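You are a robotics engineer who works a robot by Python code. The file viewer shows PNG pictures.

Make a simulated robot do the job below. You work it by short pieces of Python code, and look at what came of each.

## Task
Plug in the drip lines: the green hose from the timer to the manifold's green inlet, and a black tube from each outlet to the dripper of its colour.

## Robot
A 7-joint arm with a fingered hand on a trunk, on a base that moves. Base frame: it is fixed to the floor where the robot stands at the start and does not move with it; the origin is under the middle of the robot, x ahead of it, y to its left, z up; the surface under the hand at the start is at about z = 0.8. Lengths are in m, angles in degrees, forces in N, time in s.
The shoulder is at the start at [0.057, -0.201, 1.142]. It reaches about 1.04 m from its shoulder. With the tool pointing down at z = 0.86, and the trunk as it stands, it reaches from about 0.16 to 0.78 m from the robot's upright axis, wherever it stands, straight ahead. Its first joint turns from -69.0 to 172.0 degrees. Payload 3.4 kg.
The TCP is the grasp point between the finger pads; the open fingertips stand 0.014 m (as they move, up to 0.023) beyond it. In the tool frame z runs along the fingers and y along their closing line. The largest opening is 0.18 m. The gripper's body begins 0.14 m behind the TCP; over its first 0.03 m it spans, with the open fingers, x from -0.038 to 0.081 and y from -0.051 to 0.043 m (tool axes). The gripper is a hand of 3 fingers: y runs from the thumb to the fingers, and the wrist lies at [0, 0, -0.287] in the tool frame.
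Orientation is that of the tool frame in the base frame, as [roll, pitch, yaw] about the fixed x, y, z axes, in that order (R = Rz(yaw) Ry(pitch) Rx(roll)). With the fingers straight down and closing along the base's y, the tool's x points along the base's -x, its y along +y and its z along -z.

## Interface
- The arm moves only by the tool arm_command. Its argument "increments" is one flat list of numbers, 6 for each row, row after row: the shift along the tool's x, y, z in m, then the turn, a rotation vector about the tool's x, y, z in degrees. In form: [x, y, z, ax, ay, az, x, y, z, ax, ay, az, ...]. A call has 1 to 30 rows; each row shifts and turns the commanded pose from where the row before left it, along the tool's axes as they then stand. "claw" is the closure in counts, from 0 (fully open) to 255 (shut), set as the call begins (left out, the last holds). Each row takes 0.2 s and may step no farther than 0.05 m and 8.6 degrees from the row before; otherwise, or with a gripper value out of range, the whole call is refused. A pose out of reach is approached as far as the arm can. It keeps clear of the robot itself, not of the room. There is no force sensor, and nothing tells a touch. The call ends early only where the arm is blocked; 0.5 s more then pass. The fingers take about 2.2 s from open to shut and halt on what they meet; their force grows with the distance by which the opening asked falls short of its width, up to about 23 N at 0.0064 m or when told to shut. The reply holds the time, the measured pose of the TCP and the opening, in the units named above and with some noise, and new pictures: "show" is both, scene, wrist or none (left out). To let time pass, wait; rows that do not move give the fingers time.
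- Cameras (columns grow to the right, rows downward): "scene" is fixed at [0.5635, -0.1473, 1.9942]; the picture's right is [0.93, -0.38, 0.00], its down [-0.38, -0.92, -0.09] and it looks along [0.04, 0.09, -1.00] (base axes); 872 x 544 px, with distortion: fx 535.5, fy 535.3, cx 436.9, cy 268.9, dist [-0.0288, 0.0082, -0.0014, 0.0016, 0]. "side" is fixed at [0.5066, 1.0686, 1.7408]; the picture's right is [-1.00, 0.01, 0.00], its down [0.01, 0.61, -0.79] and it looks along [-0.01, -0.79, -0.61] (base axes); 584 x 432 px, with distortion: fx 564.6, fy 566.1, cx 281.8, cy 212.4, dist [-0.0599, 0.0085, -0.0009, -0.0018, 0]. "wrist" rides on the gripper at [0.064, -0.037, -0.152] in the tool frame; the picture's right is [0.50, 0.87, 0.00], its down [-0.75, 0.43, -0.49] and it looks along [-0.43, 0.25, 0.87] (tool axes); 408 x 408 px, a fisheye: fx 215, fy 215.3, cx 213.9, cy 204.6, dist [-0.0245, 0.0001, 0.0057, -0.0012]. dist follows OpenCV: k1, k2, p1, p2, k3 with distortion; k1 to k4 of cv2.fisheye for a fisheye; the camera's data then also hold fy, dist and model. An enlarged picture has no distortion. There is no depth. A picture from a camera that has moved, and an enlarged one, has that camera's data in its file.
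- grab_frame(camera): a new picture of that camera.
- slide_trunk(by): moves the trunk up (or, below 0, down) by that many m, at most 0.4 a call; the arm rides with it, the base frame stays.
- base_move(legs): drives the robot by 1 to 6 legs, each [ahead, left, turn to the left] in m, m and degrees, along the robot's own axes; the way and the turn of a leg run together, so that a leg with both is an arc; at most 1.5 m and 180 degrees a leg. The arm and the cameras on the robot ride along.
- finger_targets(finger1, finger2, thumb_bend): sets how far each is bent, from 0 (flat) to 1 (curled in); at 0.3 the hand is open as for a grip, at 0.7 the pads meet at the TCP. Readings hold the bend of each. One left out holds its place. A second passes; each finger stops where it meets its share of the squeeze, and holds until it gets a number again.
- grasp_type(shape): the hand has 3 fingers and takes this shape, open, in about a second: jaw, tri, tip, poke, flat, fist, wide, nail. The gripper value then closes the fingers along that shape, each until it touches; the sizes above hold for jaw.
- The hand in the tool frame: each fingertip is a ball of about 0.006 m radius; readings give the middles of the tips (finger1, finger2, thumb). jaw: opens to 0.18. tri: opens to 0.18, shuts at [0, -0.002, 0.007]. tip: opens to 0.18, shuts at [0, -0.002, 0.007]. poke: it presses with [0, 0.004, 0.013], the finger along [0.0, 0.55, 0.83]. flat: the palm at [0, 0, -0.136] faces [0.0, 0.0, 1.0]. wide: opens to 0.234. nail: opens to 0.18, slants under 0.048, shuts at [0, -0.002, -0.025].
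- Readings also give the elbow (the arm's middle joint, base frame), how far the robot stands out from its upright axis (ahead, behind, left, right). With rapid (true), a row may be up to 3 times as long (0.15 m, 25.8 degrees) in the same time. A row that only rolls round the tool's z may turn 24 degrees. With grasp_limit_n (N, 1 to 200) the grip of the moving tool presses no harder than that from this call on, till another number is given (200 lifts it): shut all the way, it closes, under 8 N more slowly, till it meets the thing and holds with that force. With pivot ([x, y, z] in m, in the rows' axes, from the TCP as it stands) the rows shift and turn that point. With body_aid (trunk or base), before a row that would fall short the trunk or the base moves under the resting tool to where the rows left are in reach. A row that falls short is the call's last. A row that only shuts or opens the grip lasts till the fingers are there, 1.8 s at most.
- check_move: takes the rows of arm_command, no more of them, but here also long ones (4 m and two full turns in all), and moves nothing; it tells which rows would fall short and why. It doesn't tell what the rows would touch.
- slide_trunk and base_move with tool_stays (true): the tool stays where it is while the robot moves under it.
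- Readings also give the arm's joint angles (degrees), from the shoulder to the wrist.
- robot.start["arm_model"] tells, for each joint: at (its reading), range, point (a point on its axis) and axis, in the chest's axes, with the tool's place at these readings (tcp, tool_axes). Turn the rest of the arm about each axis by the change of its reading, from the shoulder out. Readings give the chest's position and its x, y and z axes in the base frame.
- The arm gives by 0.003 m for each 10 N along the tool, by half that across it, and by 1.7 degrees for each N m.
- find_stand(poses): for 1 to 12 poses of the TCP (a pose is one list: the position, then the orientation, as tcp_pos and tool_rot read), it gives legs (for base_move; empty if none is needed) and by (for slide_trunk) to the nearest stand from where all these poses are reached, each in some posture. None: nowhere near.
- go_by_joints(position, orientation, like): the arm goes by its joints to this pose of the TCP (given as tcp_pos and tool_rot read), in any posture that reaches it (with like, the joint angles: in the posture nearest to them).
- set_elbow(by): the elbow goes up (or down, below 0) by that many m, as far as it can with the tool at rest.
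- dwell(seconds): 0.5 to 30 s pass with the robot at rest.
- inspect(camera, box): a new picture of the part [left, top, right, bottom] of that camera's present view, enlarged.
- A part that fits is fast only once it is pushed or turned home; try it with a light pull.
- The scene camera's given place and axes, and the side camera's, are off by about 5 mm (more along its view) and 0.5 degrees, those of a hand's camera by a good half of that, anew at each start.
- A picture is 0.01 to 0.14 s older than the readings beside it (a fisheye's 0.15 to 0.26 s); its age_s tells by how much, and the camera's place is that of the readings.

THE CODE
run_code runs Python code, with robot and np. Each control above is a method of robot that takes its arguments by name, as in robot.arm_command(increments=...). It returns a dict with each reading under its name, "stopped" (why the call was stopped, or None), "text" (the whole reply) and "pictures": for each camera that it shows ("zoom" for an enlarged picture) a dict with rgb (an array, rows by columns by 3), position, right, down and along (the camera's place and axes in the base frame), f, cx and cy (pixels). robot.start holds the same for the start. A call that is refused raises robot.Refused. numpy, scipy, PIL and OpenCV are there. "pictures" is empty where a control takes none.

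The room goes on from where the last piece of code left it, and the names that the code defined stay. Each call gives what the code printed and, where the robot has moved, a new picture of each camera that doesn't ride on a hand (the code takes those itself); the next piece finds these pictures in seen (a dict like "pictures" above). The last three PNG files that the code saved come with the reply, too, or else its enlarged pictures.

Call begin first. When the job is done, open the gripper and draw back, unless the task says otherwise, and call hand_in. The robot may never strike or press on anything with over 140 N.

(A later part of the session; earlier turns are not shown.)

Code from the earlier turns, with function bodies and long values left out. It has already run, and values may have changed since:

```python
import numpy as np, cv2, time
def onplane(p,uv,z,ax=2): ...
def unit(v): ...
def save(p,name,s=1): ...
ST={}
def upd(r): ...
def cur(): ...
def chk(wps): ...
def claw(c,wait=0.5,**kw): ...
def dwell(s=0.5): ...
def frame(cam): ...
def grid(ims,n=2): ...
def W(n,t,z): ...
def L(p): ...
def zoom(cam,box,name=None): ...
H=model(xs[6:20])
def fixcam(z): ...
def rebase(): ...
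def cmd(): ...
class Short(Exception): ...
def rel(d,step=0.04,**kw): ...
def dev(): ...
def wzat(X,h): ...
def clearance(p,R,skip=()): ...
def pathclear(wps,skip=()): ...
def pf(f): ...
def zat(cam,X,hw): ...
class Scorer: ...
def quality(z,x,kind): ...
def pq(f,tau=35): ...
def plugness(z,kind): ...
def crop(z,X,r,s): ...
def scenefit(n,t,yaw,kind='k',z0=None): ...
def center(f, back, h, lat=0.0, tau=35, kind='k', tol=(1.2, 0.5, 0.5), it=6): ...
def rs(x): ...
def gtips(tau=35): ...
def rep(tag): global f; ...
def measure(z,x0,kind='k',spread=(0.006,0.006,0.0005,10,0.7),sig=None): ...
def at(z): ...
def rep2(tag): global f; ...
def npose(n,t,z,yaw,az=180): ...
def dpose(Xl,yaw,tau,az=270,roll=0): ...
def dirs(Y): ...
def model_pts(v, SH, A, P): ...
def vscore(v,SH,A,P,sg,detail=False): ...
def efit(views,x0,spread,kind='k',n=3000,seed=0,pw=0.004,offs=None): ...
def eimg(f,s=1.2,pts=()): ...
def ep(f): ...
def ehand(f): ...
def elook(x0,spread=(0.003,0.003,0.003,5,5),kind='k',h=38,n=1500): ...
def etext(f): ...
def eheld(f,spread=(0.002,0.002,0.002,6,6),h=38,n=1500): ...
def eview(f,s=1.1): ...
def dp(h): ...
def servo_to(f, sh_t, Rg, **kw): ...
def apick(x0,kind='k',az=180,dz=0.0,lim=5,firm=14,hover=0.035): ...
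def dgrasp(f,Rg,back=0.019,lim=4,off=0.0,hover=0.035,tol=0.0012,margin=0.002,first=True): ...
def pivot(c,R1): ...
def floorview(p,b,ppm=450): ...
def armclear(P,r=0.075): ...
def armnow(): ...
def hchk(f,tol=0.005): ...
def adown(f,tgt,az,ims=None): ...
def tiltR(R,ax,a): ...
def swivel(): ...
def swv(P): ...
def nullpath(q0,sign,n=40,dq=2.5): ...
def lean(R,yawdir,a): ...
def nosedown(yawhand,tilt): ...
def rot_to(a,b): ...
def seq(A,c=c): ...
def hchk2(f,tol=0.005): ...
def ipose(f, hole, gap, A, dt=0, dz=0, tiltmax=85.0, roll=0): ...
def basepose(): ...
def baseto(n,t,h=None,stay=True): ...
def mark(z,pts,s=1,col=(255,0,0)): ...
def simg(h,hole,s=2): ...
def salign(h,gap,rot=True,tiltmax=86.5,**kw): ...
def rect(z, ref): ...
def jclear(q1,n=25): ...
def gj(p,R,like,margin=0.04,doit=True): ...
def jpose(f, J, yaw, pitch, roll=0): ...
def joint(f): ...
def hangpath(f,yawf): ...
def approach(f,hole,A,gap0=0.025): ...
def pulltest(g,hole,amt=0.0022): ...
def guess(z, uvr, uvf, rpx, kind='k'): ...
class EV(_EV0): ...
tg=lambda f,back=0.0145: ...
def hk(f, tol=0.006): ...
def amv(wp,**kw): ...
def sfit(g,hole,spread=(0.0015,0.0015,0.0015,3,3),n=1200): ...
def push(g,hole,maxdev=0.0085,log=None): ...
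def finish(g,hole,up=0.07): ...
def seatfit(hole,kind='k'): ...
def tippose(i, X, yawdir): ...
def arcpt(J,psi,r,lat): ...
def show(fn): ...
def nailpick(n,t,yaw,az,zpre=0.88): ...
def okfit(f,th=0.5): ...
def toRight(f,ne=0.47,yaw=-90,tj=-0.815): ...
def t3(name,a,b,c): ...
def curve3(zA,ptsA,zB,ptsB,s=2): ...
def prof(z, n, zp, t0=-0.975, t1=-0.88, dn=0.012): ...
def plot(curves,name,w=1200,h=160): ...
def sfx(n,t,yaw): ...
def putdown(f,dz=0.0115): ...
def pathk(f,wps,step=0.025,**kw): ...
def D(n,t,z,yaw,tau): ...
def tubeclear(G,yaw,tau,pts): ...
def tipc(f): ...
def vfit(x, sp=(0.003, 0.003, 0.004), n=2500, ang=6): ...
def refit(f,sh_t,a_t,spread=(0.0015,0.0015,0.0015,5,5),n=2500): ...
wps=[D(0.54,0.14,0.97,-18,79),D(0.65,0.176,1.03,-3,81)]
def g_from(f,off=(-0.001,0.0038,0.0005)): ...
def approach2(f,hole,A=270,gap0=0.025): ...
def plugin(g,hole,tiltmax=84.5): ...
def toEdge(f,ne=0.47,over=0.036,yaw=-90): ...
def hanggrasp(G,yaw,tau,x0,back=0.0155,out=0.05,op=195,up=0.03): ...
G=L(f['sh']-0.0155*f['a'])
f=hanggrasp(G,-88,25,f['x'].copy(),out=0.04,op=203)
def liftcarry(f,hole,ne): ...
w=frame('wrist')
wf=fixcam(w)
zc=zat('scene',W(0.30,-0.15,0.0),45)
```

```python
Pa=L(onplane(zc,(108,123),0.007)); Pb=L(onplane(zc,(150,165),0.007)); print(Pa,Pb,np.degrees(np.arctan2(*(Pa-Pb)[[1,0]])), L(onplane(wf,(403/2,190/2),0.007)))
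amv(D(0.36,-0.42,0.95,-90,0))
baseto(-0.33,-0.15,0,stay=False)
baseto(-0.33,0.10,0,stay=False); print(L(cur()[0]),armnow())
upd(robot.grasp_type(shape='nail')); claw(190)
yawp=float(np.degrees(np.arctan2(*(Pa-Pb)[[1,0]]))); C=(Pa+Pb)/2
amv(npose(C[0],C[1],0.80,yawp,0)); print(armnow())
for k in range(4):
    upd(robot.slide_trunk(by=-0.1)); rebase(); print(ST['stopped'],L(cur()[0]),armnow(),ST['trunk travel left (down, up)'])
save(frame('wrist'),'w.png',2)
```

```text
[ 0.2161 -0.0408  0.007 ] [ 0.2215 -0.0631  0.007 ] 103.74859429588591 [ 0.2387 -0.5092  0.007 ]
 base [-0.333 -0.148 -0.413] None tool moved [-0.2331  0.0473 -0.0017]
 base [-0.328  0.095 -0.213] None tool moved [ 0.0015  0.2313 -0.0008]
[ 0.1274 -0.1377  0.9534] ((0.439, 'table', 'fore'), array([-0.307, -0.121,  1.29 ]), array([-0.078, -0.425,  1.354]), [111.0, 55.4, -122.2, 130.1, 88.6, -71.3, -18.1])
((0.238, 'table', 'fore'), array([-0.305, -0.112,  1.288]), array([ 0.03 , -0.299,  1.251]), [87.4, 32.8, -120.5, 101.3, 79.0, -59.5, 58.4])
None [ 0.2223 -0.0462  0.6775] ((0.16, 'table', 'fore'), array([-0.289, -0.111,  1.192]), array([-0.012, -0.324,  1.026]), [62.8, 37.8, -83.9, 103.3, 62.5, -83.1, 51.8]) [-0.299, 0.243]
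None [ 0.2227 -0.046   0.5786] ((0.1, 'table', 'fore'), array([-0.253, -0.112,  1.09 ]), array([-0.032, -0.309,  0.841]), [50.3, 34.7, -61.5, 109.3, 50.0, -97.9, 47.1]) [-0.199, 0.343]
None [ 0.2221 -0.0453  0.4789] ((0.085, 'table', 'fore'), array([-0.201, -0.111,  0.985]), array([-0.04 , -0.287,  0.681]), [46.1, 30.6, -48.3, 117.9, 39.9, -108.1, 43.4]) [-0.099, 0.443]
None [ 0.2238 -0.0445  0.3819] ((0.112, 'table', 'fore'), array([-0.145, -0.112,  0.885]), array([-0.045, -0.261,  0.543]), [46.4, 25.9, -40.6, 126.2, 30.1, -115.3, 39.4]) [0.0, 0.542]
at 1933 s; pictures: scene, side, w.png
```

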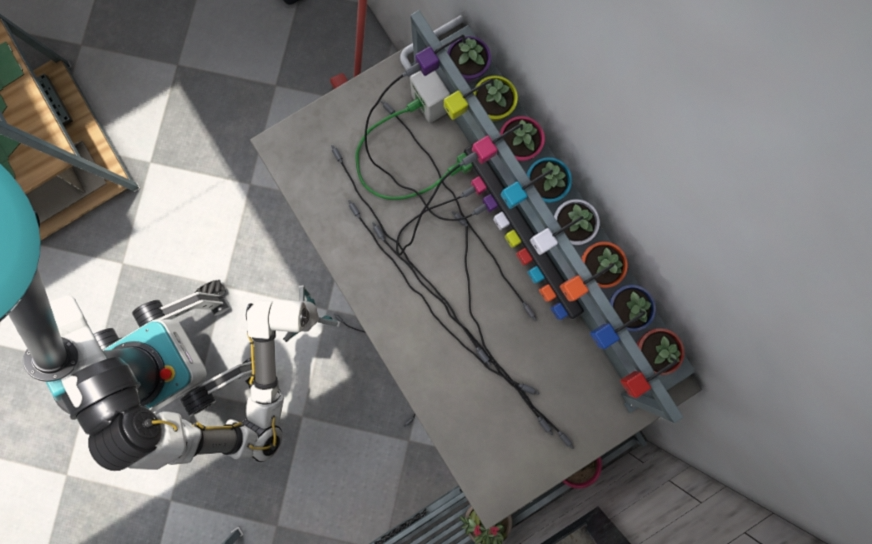

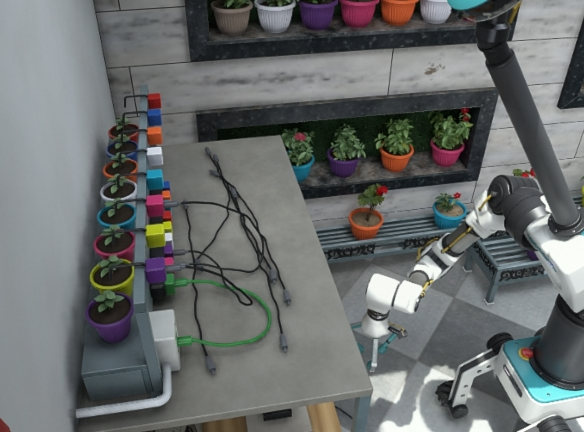

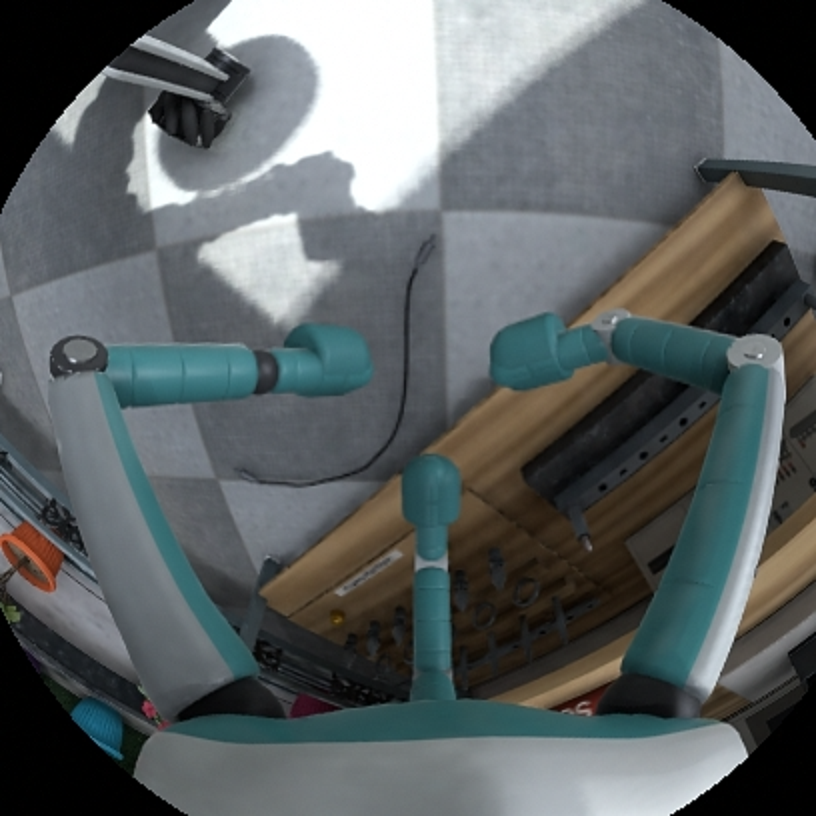

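```python
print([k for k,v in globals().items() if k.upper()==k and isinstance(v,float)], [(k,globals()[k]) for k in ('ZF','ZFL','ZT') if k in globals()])
amv(npose(C[0],C[1],0.20,yawp,0),step=0.03); print(armnow())
amv(npose(C[0],C[1],0.05,yawp,0),step=0.02); print(armnow()); dwell()
f=elook(np.array([Pa[0],Pa[1],0.007,yawp,0]),spread=(0.006,0.006,0.003,8,3),n=4000); etext(f); save(eview(f,1.5),'a.png')
import dis
print([ (i.opname,i.argrepr) for i in dis.get_instructions(apick)][:150])
```

```text
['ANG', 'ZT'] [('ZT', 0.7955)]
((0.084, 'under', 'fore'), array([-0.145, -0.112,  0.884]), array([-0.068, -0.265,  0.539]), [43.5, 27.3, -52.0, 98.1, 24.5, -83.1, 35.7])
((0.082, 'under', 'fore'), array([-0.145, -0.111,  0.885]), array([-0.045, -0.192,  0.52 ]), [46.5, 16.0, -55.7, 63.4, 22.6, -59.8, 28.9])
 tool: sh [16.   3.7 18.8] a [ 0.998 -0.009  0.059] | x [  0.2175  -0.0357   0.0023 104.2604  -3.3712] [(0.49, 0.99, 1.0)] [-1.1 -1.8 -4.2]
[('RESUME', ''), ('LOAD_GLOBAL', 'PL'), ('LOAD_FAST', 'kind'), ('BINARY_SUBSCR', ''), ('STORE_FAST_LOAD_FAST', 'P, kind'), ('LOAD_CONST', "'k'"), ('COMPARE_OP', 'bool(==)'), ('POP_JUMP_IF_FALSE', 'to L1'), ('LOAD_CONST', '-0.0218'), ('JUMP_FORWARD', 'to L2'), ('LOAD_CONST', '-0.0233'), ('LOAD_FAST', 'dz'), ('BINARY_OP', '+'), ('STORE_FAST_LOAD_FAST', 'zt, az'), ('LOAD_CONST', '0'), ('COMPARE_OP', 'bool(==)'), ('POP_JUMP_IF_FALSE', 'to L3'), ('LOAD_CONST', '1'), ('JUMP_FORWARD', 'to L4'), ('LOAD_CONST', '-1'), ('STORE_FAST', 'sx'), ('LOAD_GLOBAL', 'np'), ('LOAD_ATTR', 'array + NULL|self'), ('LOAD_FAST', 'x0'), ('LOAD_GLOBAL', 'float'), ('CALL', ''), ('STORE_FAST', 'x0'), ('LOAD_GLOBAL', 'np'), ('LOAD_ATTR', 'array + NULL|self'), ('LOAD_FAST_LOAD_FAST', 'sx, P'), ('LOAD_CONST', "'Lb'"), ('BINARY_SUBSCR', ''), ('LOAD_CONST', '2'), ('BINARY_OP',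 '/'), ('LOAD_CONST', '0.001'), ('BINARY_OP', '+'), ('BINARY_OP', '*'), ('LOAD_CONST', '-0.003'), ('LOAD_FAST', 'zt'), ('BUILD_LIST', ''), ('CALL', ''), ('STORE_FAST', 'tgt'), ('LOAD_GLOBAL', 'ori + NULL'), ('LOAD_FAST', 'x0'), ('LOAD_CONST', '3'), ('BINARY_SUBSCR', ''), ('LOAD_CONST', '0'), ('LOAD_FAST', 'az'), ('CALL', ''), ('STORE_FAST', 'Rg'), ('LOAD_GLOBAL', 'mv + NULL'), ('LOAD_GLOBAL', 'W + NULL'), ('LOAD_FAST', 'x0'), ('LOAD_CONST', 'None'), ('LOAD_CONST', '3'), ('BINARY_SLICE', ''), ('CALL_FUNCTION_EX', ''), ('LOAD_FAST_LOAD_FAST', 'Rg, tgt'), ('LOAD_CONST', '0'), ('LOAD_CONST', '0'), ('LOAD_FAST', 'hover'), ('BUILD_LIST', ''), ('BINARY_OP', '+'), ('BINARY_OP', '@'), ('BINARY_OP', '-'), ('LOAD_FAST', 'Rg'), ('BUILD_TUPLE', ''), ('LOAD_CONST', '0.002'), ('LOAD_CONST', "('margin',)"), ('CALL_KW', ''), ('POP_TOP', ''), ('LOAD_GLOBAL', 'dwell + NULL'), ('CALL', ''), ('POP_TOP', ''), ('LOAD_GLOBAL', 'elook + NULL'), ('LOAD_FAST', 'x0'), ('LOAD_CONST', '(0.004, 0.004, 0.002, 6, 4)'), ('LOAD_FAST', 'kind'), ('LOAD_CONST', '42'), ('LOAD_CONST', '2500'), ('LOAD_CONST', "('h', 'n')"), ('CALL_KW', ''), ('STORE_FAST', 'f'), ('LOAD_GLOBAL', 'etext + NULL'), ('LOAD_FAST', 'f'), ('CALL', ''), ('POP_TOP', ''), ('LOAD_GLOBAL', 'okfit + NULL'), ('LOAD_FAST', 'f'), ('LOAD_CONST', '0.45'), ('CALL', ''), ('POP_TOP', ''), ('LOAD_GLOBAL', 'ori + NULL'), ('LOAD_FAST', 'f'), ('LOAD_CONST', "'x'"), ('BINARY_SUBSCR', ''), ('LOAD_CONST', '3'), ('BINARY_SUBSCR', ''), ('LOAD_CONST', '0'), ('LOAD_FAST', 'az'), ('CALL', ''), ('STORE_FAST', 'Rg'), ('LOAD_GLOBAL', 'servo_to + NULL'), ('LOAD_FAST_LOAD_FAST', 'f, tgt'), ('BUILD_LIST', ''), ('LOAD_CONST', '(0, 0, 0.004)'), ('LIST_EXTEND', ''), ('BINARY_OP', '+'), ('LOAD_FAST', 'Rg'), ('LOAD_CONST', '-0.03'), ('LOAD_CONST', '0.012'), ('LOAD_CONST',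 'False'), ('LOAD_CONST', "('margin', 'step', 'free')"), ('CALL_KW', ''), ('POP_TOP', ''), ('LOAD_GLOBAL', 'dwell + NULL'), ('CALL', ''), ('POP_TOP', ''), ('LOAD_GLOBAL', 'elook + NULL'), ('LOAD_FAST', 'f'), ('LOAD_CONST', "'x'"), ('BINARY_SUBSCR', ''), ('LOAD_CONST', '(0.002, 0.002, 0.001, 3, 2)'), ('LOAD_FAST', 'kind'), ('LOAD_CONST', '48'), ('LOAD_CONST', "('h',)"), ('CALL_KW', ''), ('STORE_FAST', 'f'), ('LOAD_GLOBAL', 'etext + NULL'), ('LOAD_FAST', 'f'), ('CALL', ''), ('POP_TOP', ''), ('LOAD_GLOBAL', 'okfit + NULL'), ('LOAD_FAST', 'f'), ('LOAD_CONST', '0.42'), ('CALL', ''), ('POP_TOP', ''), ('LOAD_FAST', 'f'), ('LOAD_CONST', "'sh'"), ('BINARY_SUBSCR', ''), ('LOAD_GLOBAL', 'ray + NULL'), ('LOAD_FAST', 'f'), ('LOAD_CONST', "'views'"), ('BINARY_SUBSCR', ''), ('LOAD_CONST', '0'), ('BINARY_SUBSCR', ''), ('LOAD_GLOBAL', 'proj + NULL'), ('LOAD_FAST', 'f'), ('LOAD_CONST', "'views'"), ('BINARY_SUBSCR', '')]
at 1938 s; pictures: scene, side, a.png
```

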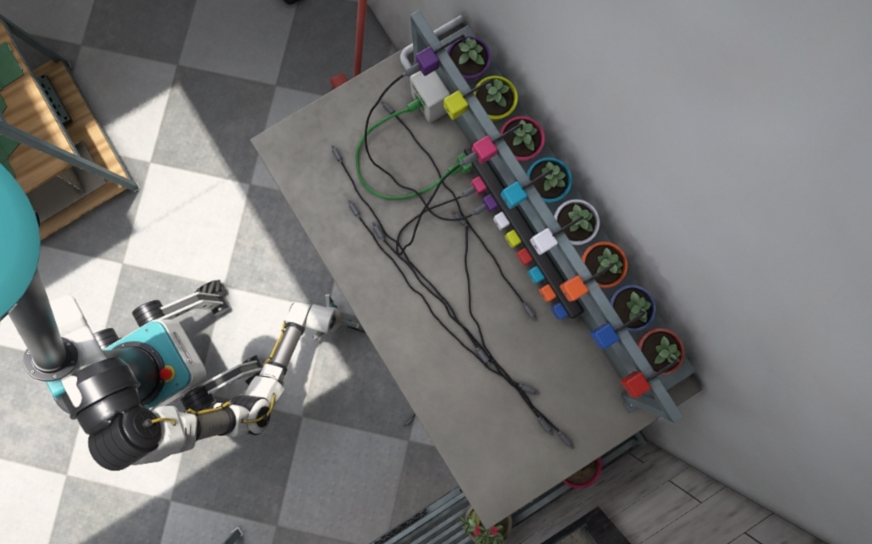

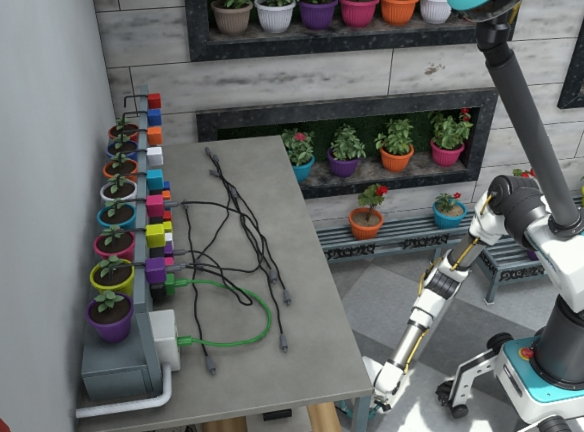

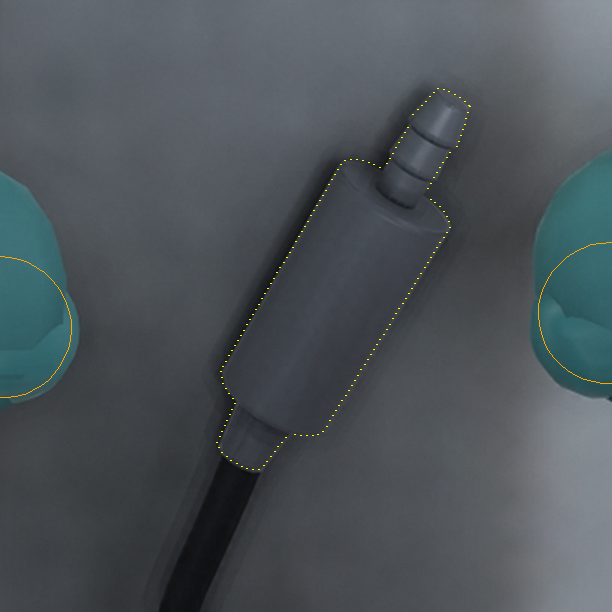

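```python
rebase()
x0=f['x'].copy(); x0[4]=0
f,ims=apick(x0,'k',0,dz=0.0); save(grid(ims,len(ims)),'pick.png')
rel((0,0,0.04),step=0.01); hchk(f,0.006); print(ST['fingertips'])
```

```text
tool: sh [12.4 -0.9 13.5] a [0.996 0.01  0.088] | x [  0.2193  -0.0373  -0.     104.113   -4.9138] [(0.46, 0.98, 1.0)] [-0.7  1.1 -0.7]
 tool: sh [ 16.2  -2.8 -16.9] a [ 0.998 -0.     0.066] | x [  0.2184  -0.0363   0.0014 104.2904  -3.5219] [(0.49, 0.96, 1.0)] [-1.2 -0.3  1.1]
  down [-0.7  0.1  2.9]
  shut [[0.0095, 0.0057, -0.0243], [-0.0088, 0.0051, -0.0248], [0.0007, -0.0217, -0.026]] [-1.4 -0.7  3.1]
 tool: sh [ 22.6 -12.4 -21.7] a [ 0.982 -0.187  0.022] | x [  0.2074  -0.0334   0.0128 115.0794  -1.4509] [(0.44, 0.75, 0.68)] [-0.3 -0.3 -0.5]
  held [[0.005, 0.0022, -0.0262], [-0.005, 0.0011, -0.0255], [-0.0006, -0.0191, -0.0259]]
 tool: sh [ 22.1 -12.  -21.5] a [ 0.981 -0.191 -0.033] | x [  0.2086  -0.0334   0.0532 115.3045   1.7239] [(0.42, 0.77, 0.71)] [-0.3  0.8  1.6]
[[0.005, 0.0022, -0.0262], [-0.005, 0.0011, -0.0255], [-0.0006, -0.0191, -0.0259]]
at 1948 s; pictures: scene, side, pick.png
```

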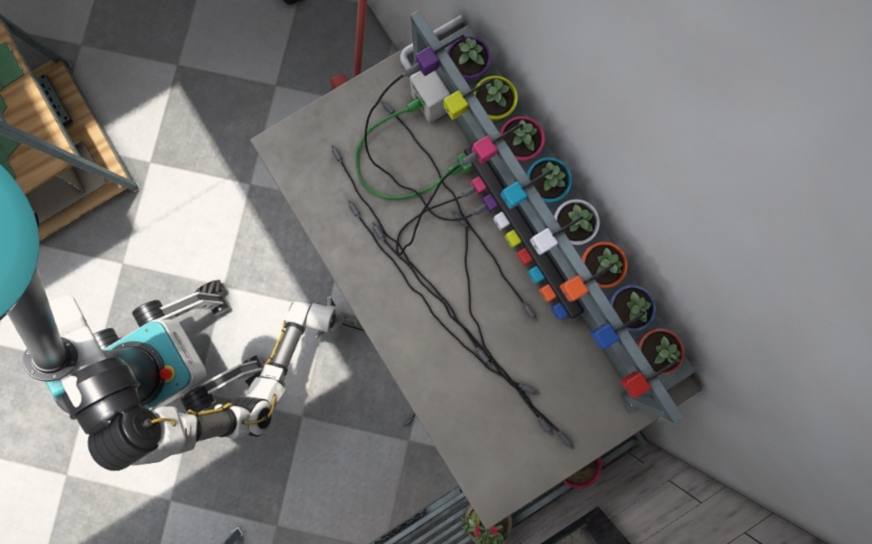

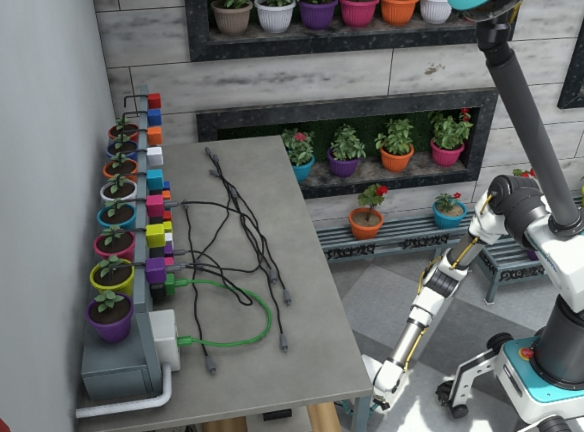

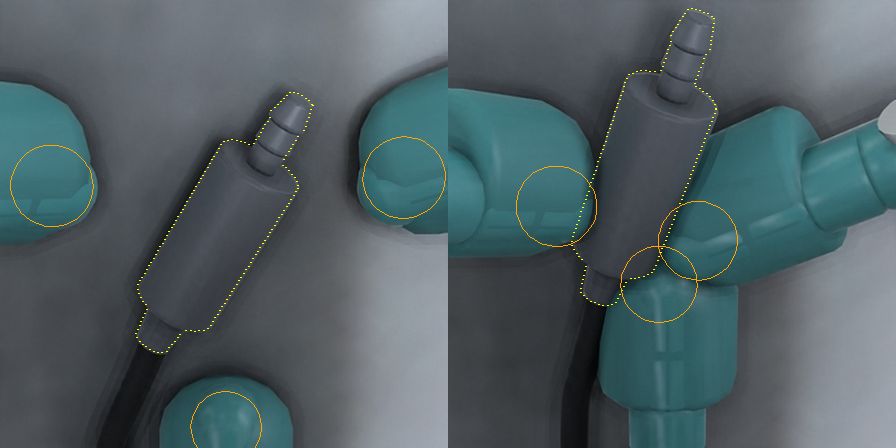

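```python
import types
print([i.positions.lineno for i in dis.get_instructions(apick) if i.opname=='LOAD_CONST' and i.argval in (0.001,-0.003)])
def mkpick(ty,tx):
    c=apick.__code__; cs=list(c.co_consts)
    cs=[ty if (isinstance(k,float) and k==-0.003) else (tx if (isinstance(k,float) and k==0.001) else k) for k in cs]
    return types.FunctionType(c.replace(co_consts=tuple(cs)),globals(),'apick2',apick.__defaults__)
apick2=mkpick(-0.0048,-0.0008)
rel((0,0,-0.049),step=0.008); dwell(); print(dev())
claw(192,wait=0.6,grasp_limit_n=200); rel((0,0,0.03),step=0.01); dwell()
f=elook(np.array([0.208,-0.033,0.002,114,0]),spread=(0.004,0.004,0.002,8,3),n=3000); etext(f)
x0=f['x'].copy(); x0[4]=0
f,ims=apick2(x0,'k',0,dz=0.001); save(grid(ims,len(ims)),'pick.png')
```

```text
[9, 9]
[-0.4 -0.3  0.4]
 tool: sh [ 22.5 -12.2  11.3] a [ 0.978 -0.203  0.045] | x [  0.2068  -0.0325   0.0022 116.018   -2.7109] [(0.43, 0.98, 1.0)] [-1.4 -0.8  0. ]
 tool: sh [13.1 -1.  12.8] a [0.999 0.01  0.033] | x [  0.2075  -0.0314   0.004  115.6606  -1.9341] [(0.46, 0.98, 1.0)] [-2.3 -0.1  1.2]
 tool: sh [ 13.5  -5.8 -18.8] a [ 1.    -0.007  0.012] | x [  0.2076  -0.0308   0.0039 116.2304  -0.5865] [(0.58, 0.97, 1.0)] [-0.6  0.8 -0.7]
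  down [-0.8  0.8  0.1]
  shut [[0.0065, 0.0057, -0.0251], [-0.0094, 0.0069, -0.026], [0.0003, -0.016, -0.0249]] [-0.7  0.4 -0.1]
 tool: sh [ 12.   -2.6 -19.4] a [0.996 0.088 0.028] | x [  0.2105  -0.0321   0.0171 111.2498  -1.329 ] [(0.51, 0.72, 0.61)] [ 0.3 -0.9  1. ]
  held [[0.0029, 0.0064, -0.0267], [-0.0054, 0.0065, -0.0264], [-0.0001, -0.0138, -0.0258]]
at 1964 s; pictures: scene, side, pick.png
```

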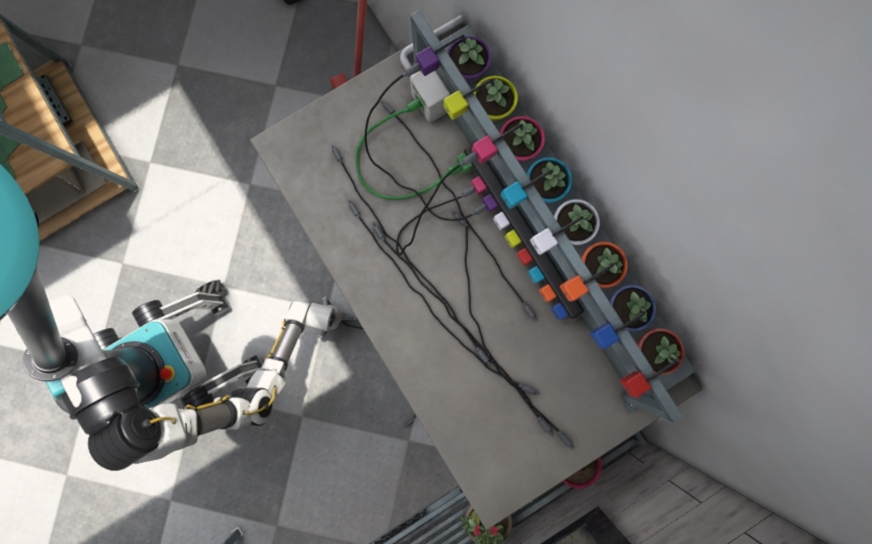

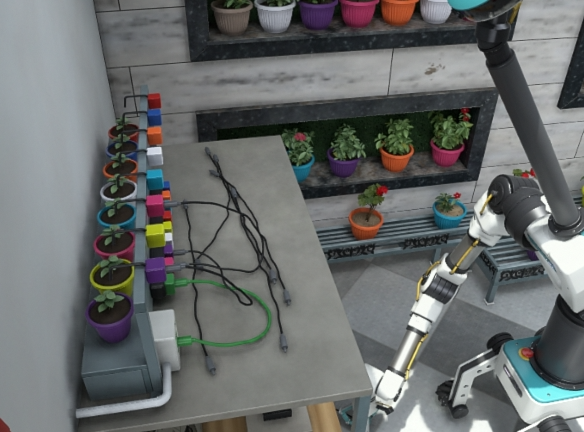

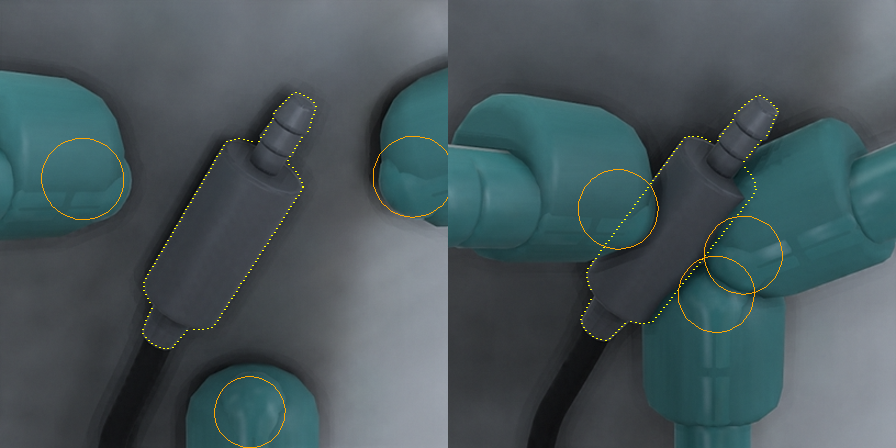

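```python
for d in ((0,-0.02,0.05),(0,-0.05,0.10),(0,-0.05,0.15),(0,-0.03,0.12)):
    rel(d,step=0.02); h=eheld(f,spread=(0.0015,0.0015,0.002,4,4),h=48,n=1200); etext(h); print(ST['fingertips'],armnow()[0])
    if np.linalg.norm(h['sh_t']-f['sh_t'])>0.004: break
save(eview(h,1.5),'a.png'); save(frame('wrist'),'w.png',2)
```

```text
tool: sh [ 12.5  -3.1 -20.6] a [ 0.998  0.06  -0.014] | x [  0.2114  -0.0512   0.0654 112.8904   1.0664] [(0.43, 0.69, 0.58)] [-0.4  0.7 -1.4]
[[0.0039, 0.0062, -0.0265], [-0.0054, 0.0065, -0.0264], [-0.0001, -0.0158, -0.0258]] (0.087, 'under', 'fore')
 tool: sh [ 11.8  -3.2 -18.4] a [0.997 0.061 0.044] | x [  0.2103  -0.1035   0.1662 112.7536  -2.3341] [(0.49, 0.71, 0.58)] [ 0.1 -0.7  1.4]
[[0.0039, 0.0062, -0.0265], [-0.0054, 0.0065, -0.0264], [-0.0001, -0.0158, -0.0258]] (0.087, 'under', 'fore')
 tool: sh [ 11.9  -3.5 -18.4] a [0.997 0.056 0.043] | x [  0.209   -0.1536   0.3157 113.0271  -2.4947] [(0.49, 0.71, 0.58)] [-1.1 -0.5  0.6]
[[0.005, 0.0047, -0.0265], [-0.0054, 0.0065, -0.0264], [-0.0001, -0.0158, -0.0258]] (0.112, 'under', 'fore')
 tool: sh [ 11.7  -3.7 -17.9] a [0.996 0.062 0.067] | x [  0.21    -0.1829   0.4361 112.7015  -3.7933] [(0.48, 0.7, 0.58)] [0.  0.1 2.4]
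[[0.005, 0.0047, -0.0265], [-0.0061, 0.0055, -0.0267], [-0.0001, -0.0158, -0.0258]] (0.098, 'table', 'fore')
at 1973 s; pictures: scene, side, a.png, w.png
```

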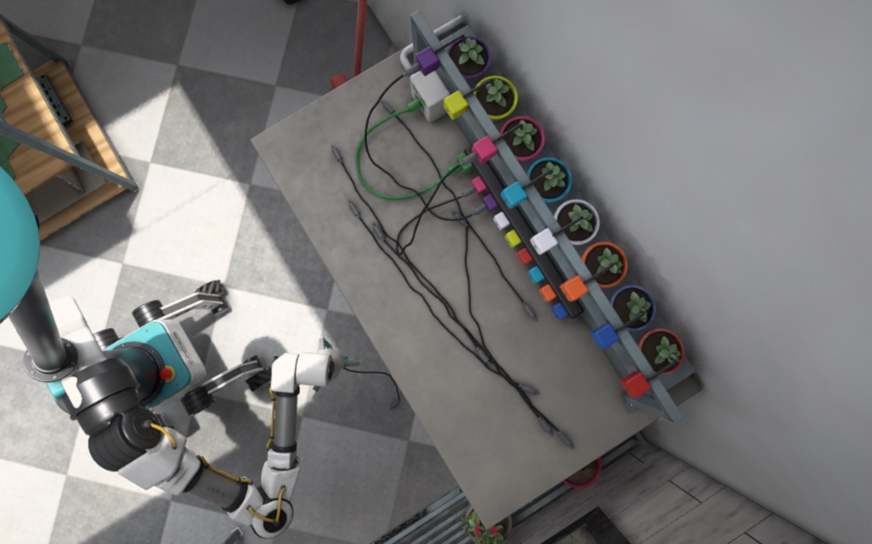

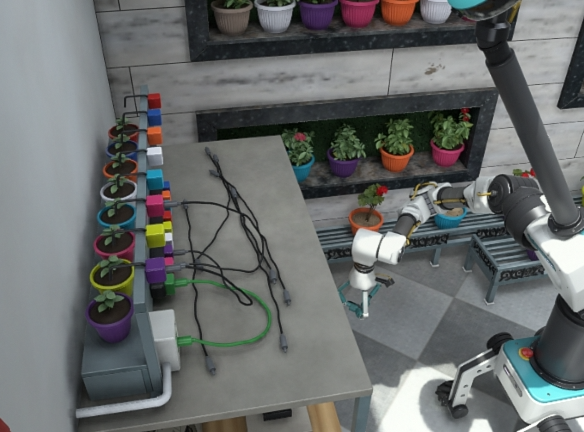

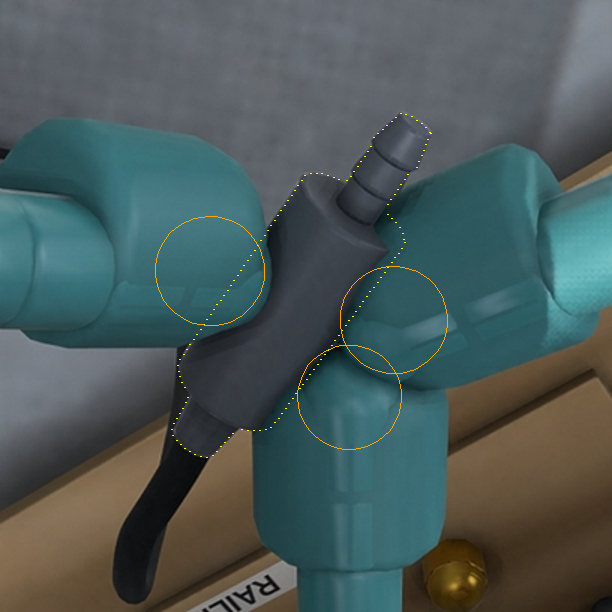

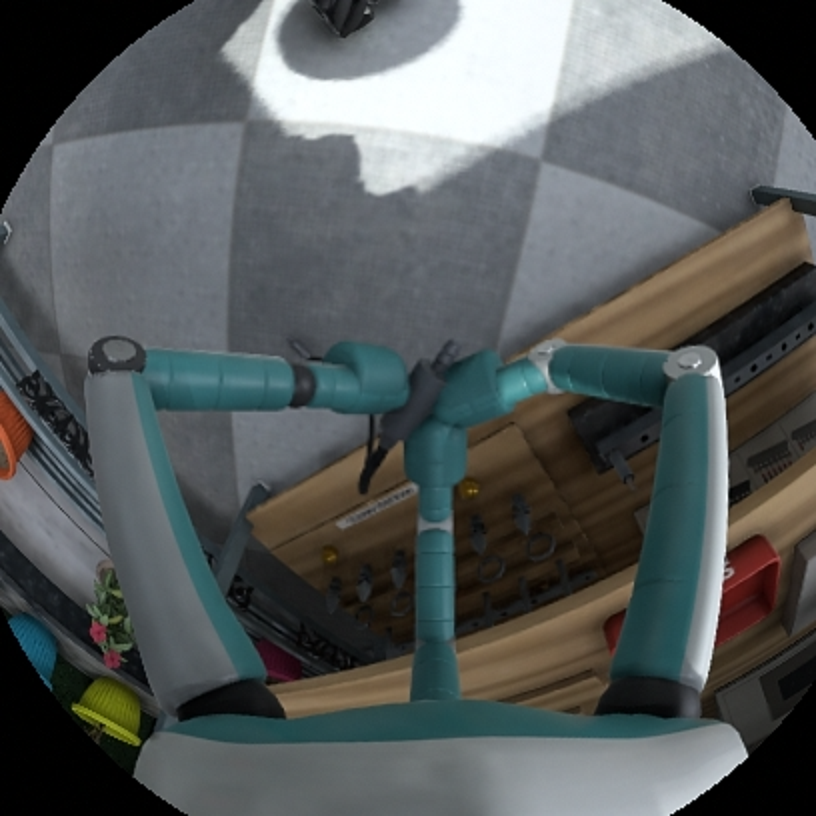

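```python
def ak(f,tol=0.0045):
    h=eheld(f,spread=(0.0015,0.0015,0.002,4,4),h=48,n=900); etext(h)
    t_=np.array(ST['fingertips']); gap=(t_[0,1]+t_[1,1])/2-t_[2,1]; print('   gap %.1f'%(gap*1000),armnow()[0],L(cur()[0]))
    if gap<0.0165 or np.linalg.norm(h['sh_t']-f['sh_t'])>tol:
        save(eview(h,1.5),'bad.png'); save(frame('wrist'),'b.png',2); raise Short('grip changed')
for k in range(2):
    upd(robot.slide_trunk(by=0.2)); rebase(); print(ST['stopped']); ak(f)
p,R=cmd(); c=L(p)
amv((W(0.24,-0.18,1.0),R),step=0.03); ak(f)
baseto(-0.12,0.0,0); ak(f)
print(armnow())
```

```text
None
 tool: sh [ 12.1  -4.1 -18.2] a [0.997 0.056 0.045] | x [  0.2099  -0.1837   0.6352 113.1117  -2.7101] [(0.52, 0.69, 0.6)] [0. 0. 0.]
   gap 20.9 (0.123, 'table', 'fore') [ 0.2197 -0.192   0.6161]
None
 tool: sh [ 12.2  -4.  -18.5] a [0.997 0.064 0.032] | x [  0.2097  -0.1845   0.8345 112.7205  -1.753 ] [(0.54, 0.7, 0.59)] [0. 0. 0.]
   gap 20.9 (0.275, 'table', 'fore') [ 0.2191 -0.1926  0.8169]
 tool: sh [ 12.3  -3.9 -18.7] a [0.998 0.068 0.015] | x [  0.2302  -0.1674   1.0195 112.4272  -0.758 ] [(0.53, 0.71, 0.58)] [0.5 1.8 0.9]
   gap 20.9 (0.441, 'table', 'fore') [ 0.2406 -0.1779  1.0011]
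 base [-0.166  0.022 -0.913] None tool moved [-0.0006 -0.002   0.0009]
 tool: sh [ 12.6  -4.2 -18.6] a [ 0.997  0.049 -0.057] | x [  0.2292  -0.1697   1.0196 113.3008   3.4426] [(0.51, 0.69, 0.53)] [0. 0. 0.]
   gap 21.1 (0.418, 'rwall', 'fore') [ 0.24   -0.1799  1.002 ]
((0.418, 'rwall', 'fore'), array([-0.142, -0.187,  1.293]), array([ 0.069, -0.495,  1.197]), [63.1, 56.8, -59.7, 140.1, 85.3, -105.6, 51.9])
at 1991 s; pictures: scene, side, 3644_zoom.png, 3648_zoom.png, 3651_zoom.png
```

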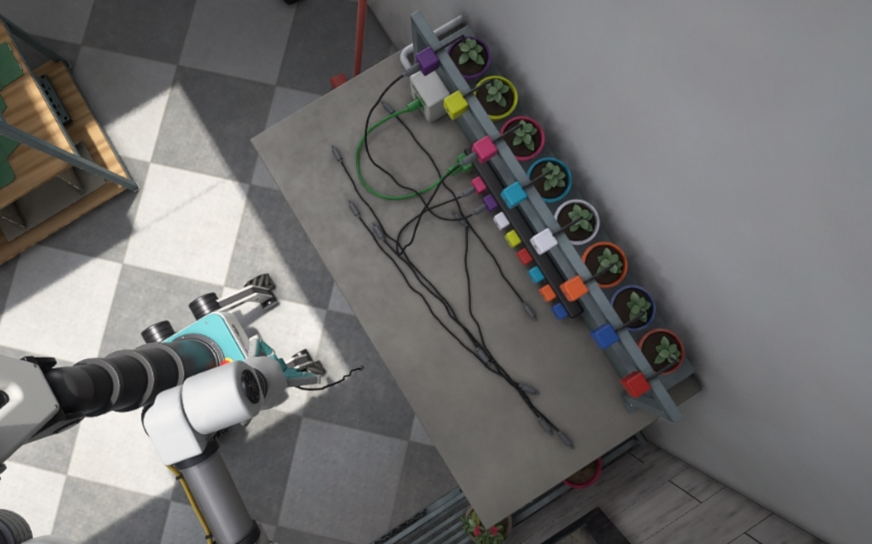

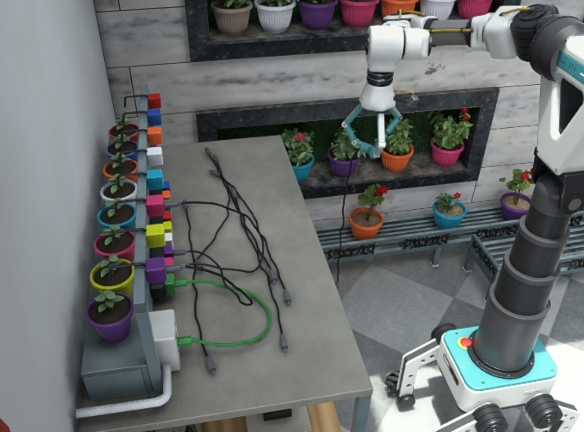

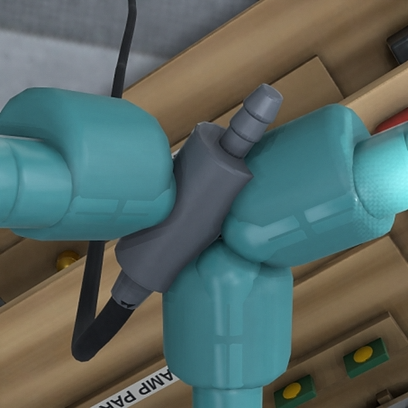

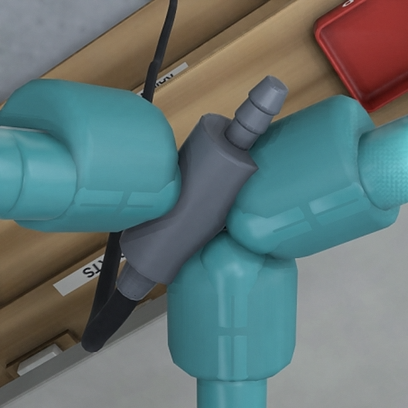

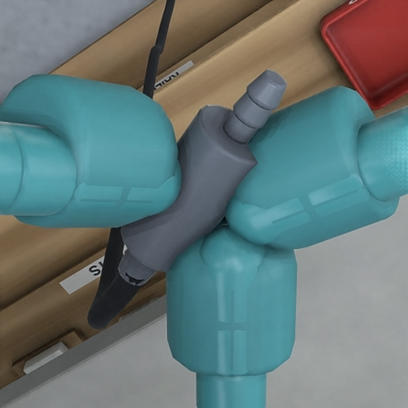

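```python
amv(jpose(f,np.array([0.30,-0.22,1.10]),150,0),step=0.03); 
upd(robot.slide_trunk(by=0.13)); rebase(); ak(f)
wps=[jpose(f,np.array([0.30,-0.22,1.36]),190,0),jpose(f,np.array([0.42,-0.22,1.37]),240,10),jpose(f,np.array([0.46,-0.25,1.34]),265,10),jpose(f,np.array([0.46,-0.30,1.25]),270,10)]
print(chk(wps),pathclear(wps))
```

```text
tool: sh [ 11.2  -0.1 -20.3] a [ 0.962  0.267 -0.057] | x [  0.2683  -0.2005   1.2281 139.2136   4.7501] [(0.35, 0.48, 0.22)] [0. 0. 0.]
   gap 9.3 (0.425, 'rwall', 'upper') [ 0.2805 -0.2044  1.209 ]
Traceback (most recent call last):
  File "code277", line 2, in <module>
    upd(robot.slide_trunk(by=0.13)); rebase(); ak(f)
                                               ~~^^^
  File "code276", line 5, in ak
    save(eview(h,1.5),'bad.png'); save(frame('wrist'),'b.png',2); raise Short('grip changed')
                                                                  ^^^^^^^^^^^^^^^^^^^^^^^^^^^
Short: grip changed
at 1995 s; pictures: scene, side, bad.png, b.png
```

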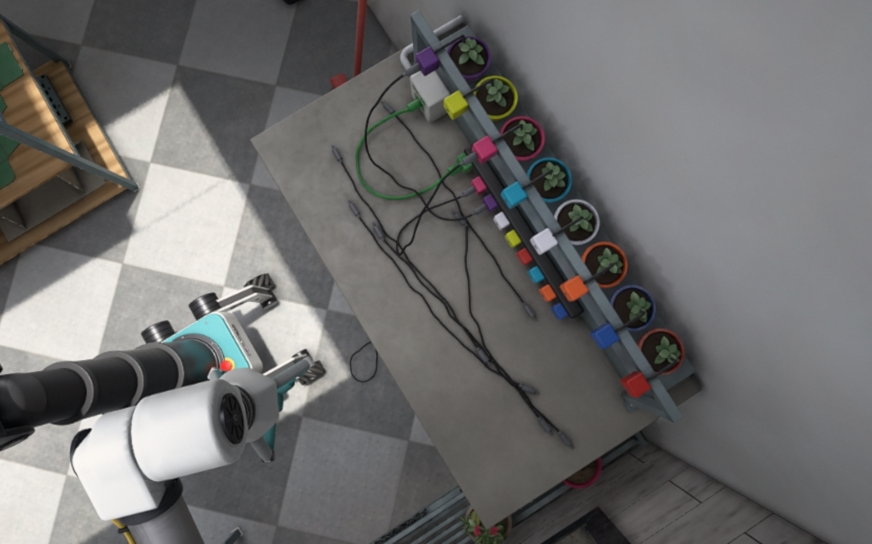

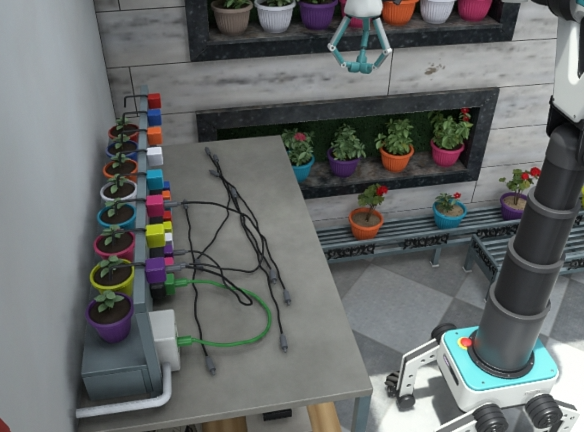

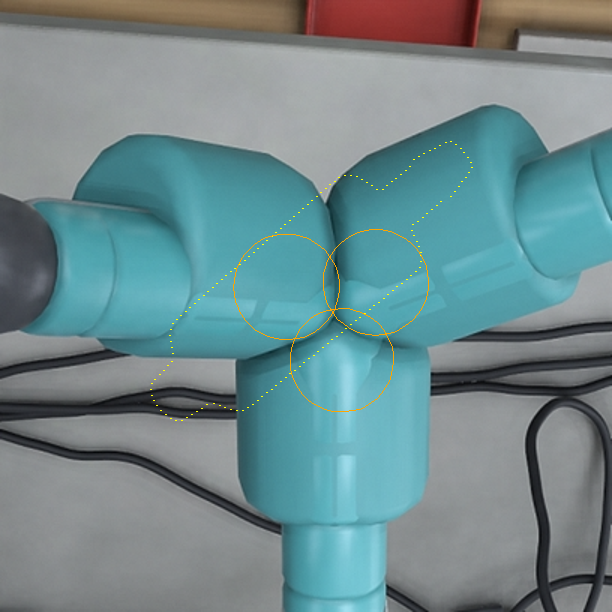

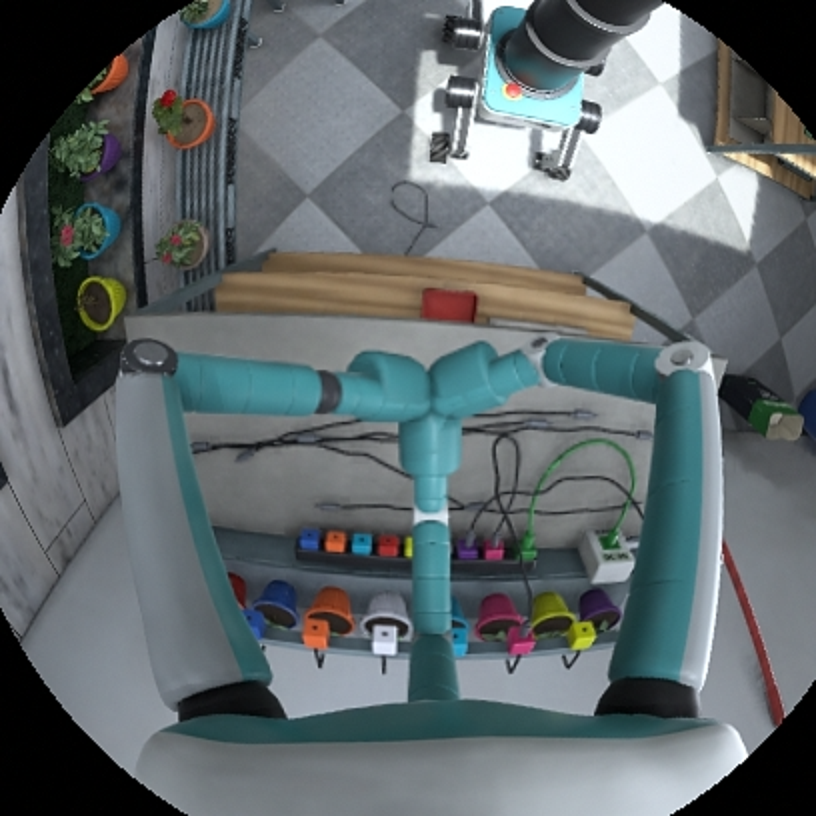

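```python
claw(190,wait=0,grasp_limit_n=200)
amv(npose(0.26,-0.20,1.05,120,0))
baseto(-0.33,-0.02,0,stay=False); print(L(cur()[0]))
amv(npose(0.20,-0.22,0.95,120,0))
for k in range(3):
    upd(robot.slide_trunk(by=-0.18)); rebase(); print(ST['stopped'],L(cur()[0]),armnow(),ST['trunk travel left (down, up)'])
amv(npose(0.20,-0.22,0.30,120,0)); dwell()
w=frame('wrist'); save(w,'w.png',2)
zf=wzat(W(0.27,-0.22,0),75); save(zf,'a.png',2)
```

```text
base [-0.325 -0.023 -0.113] None tool moved [-0.159  -0.0362 -0.0005]
[ 0.1013 -0.2345  1.0288]
None [ 0.2022 -0.2185  0.7472] ((0.227, 'table', 'fore'), array([-0.295, -0.227,  1.242]), array([-0.078, -0.461,  1.024]), [44.0, 41.6, -60.1, 108.3, 55.5, -94.8, 25.7]) [-0.349, 0.193]
None [ 0.2036 -0.2183  0.5681] ((0.114, 'table', 'fore'), array([-0.234, -0.226,  1.061]), array([-0.071, -0.461,  0.801]), [41.9, 41.3, -48.4, 118.9, 49.0, -102.3, 26.0]) [-0.169, 0.373]
None [ 0.2018 -0.2183  0.4   ] ((0.122, 'table', 'fore'), array([-0.141, -0.225,  0.885]), array([-0.054, -0.469,  0.598]), [46.0, 42.5, -39.9, 134.8, 42.4, -108.6, 28.8]) [0.0, 0.542]
at 2013 s; pictures: scene, side, w.png, a.png
```

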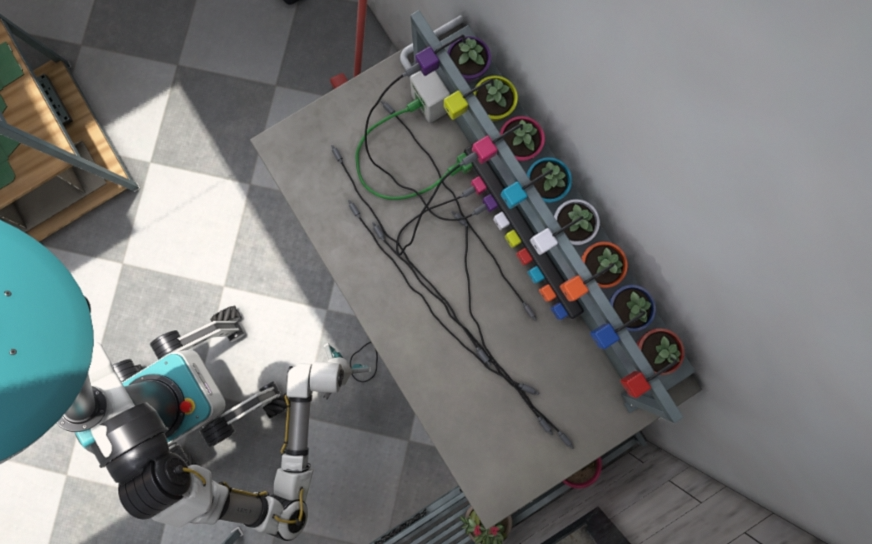

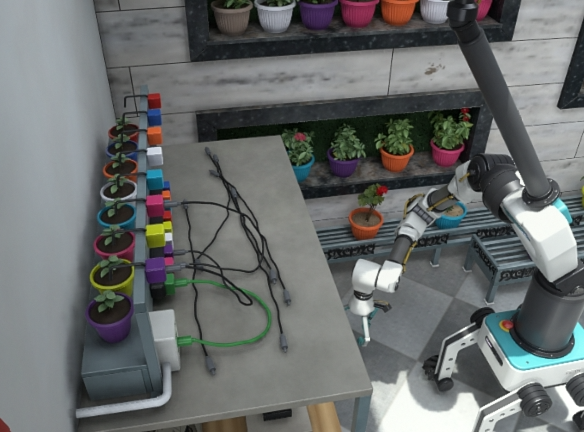

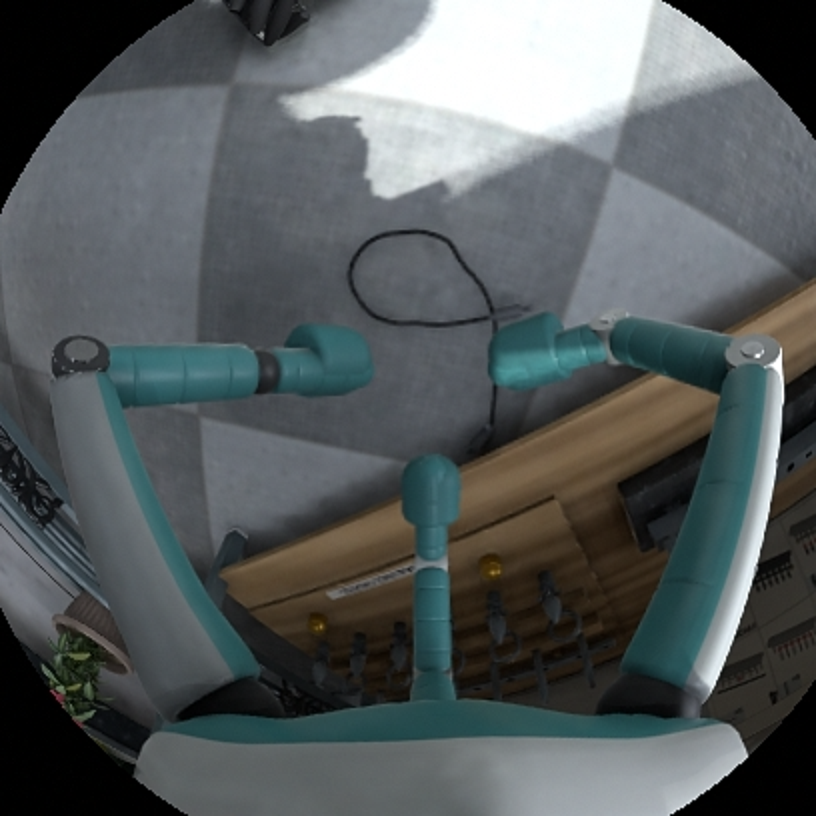

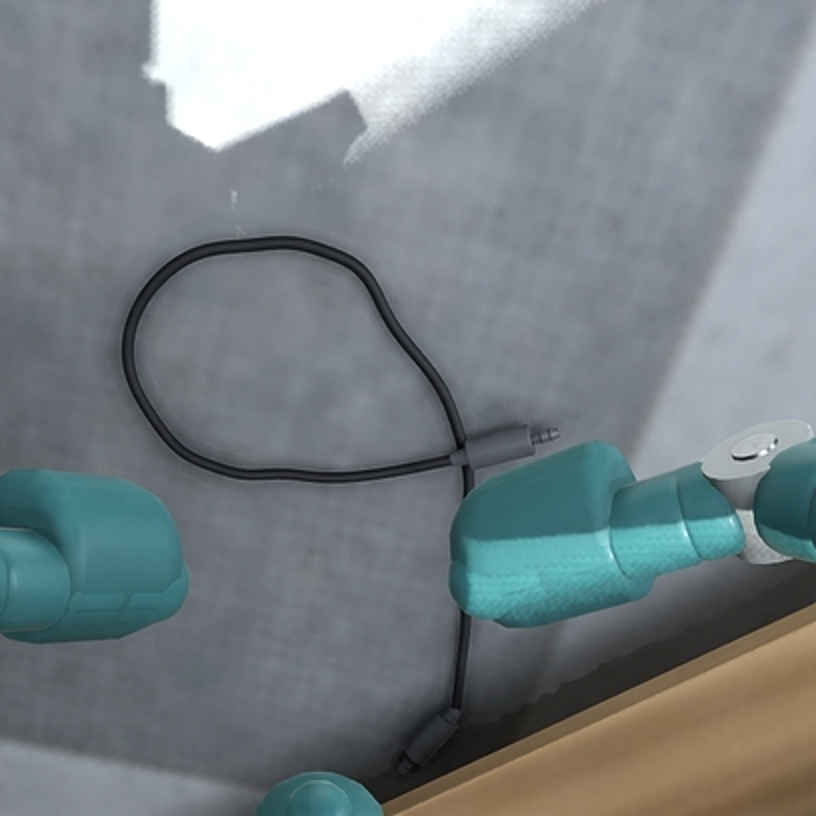

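```python
Bp=L(onplane(zf,(457/2,458/2),0.009)); Tp=L(onplane(zf,(330/2,476/2),0.005)); print(Bp,Tp)
yw=float(np.degrees(np.arctan2(*(Bp-Tp)[[1,0]]))); print(yw)
u=unit(np.r_[(Bp-Tp)[:2],0]); v=np.array([-u[1],u[0],0]); Q=Bp-0.035*u
upd(robot.grasp_type(shape='jaw')); claw(150)
vs=[]
for s in (0.03,-0.022):
    amv(dpose(np.r_[(Q+s*v)[:2],0.06],yw,0,0),step=0.025); dwell(); print(armnow()[0],dev())
    vs.append(wzat(W(*Q),50))
save(vs[0],'a.png',2); save(vs[1],'b.png',2)
```

```text
[ 0.2832 -0.191   0.009 ] [ 0.2629 -0.2442  0.005 ]
69.10353059420754
(0.062, 'under', 'fore') [ 1.  -1.1 -1.5]
(0.014, 'under', 'fore') [ 0.1 -1.2 -1.4]
at 2021 s; pictures: scene, side, a.png, b.png
```

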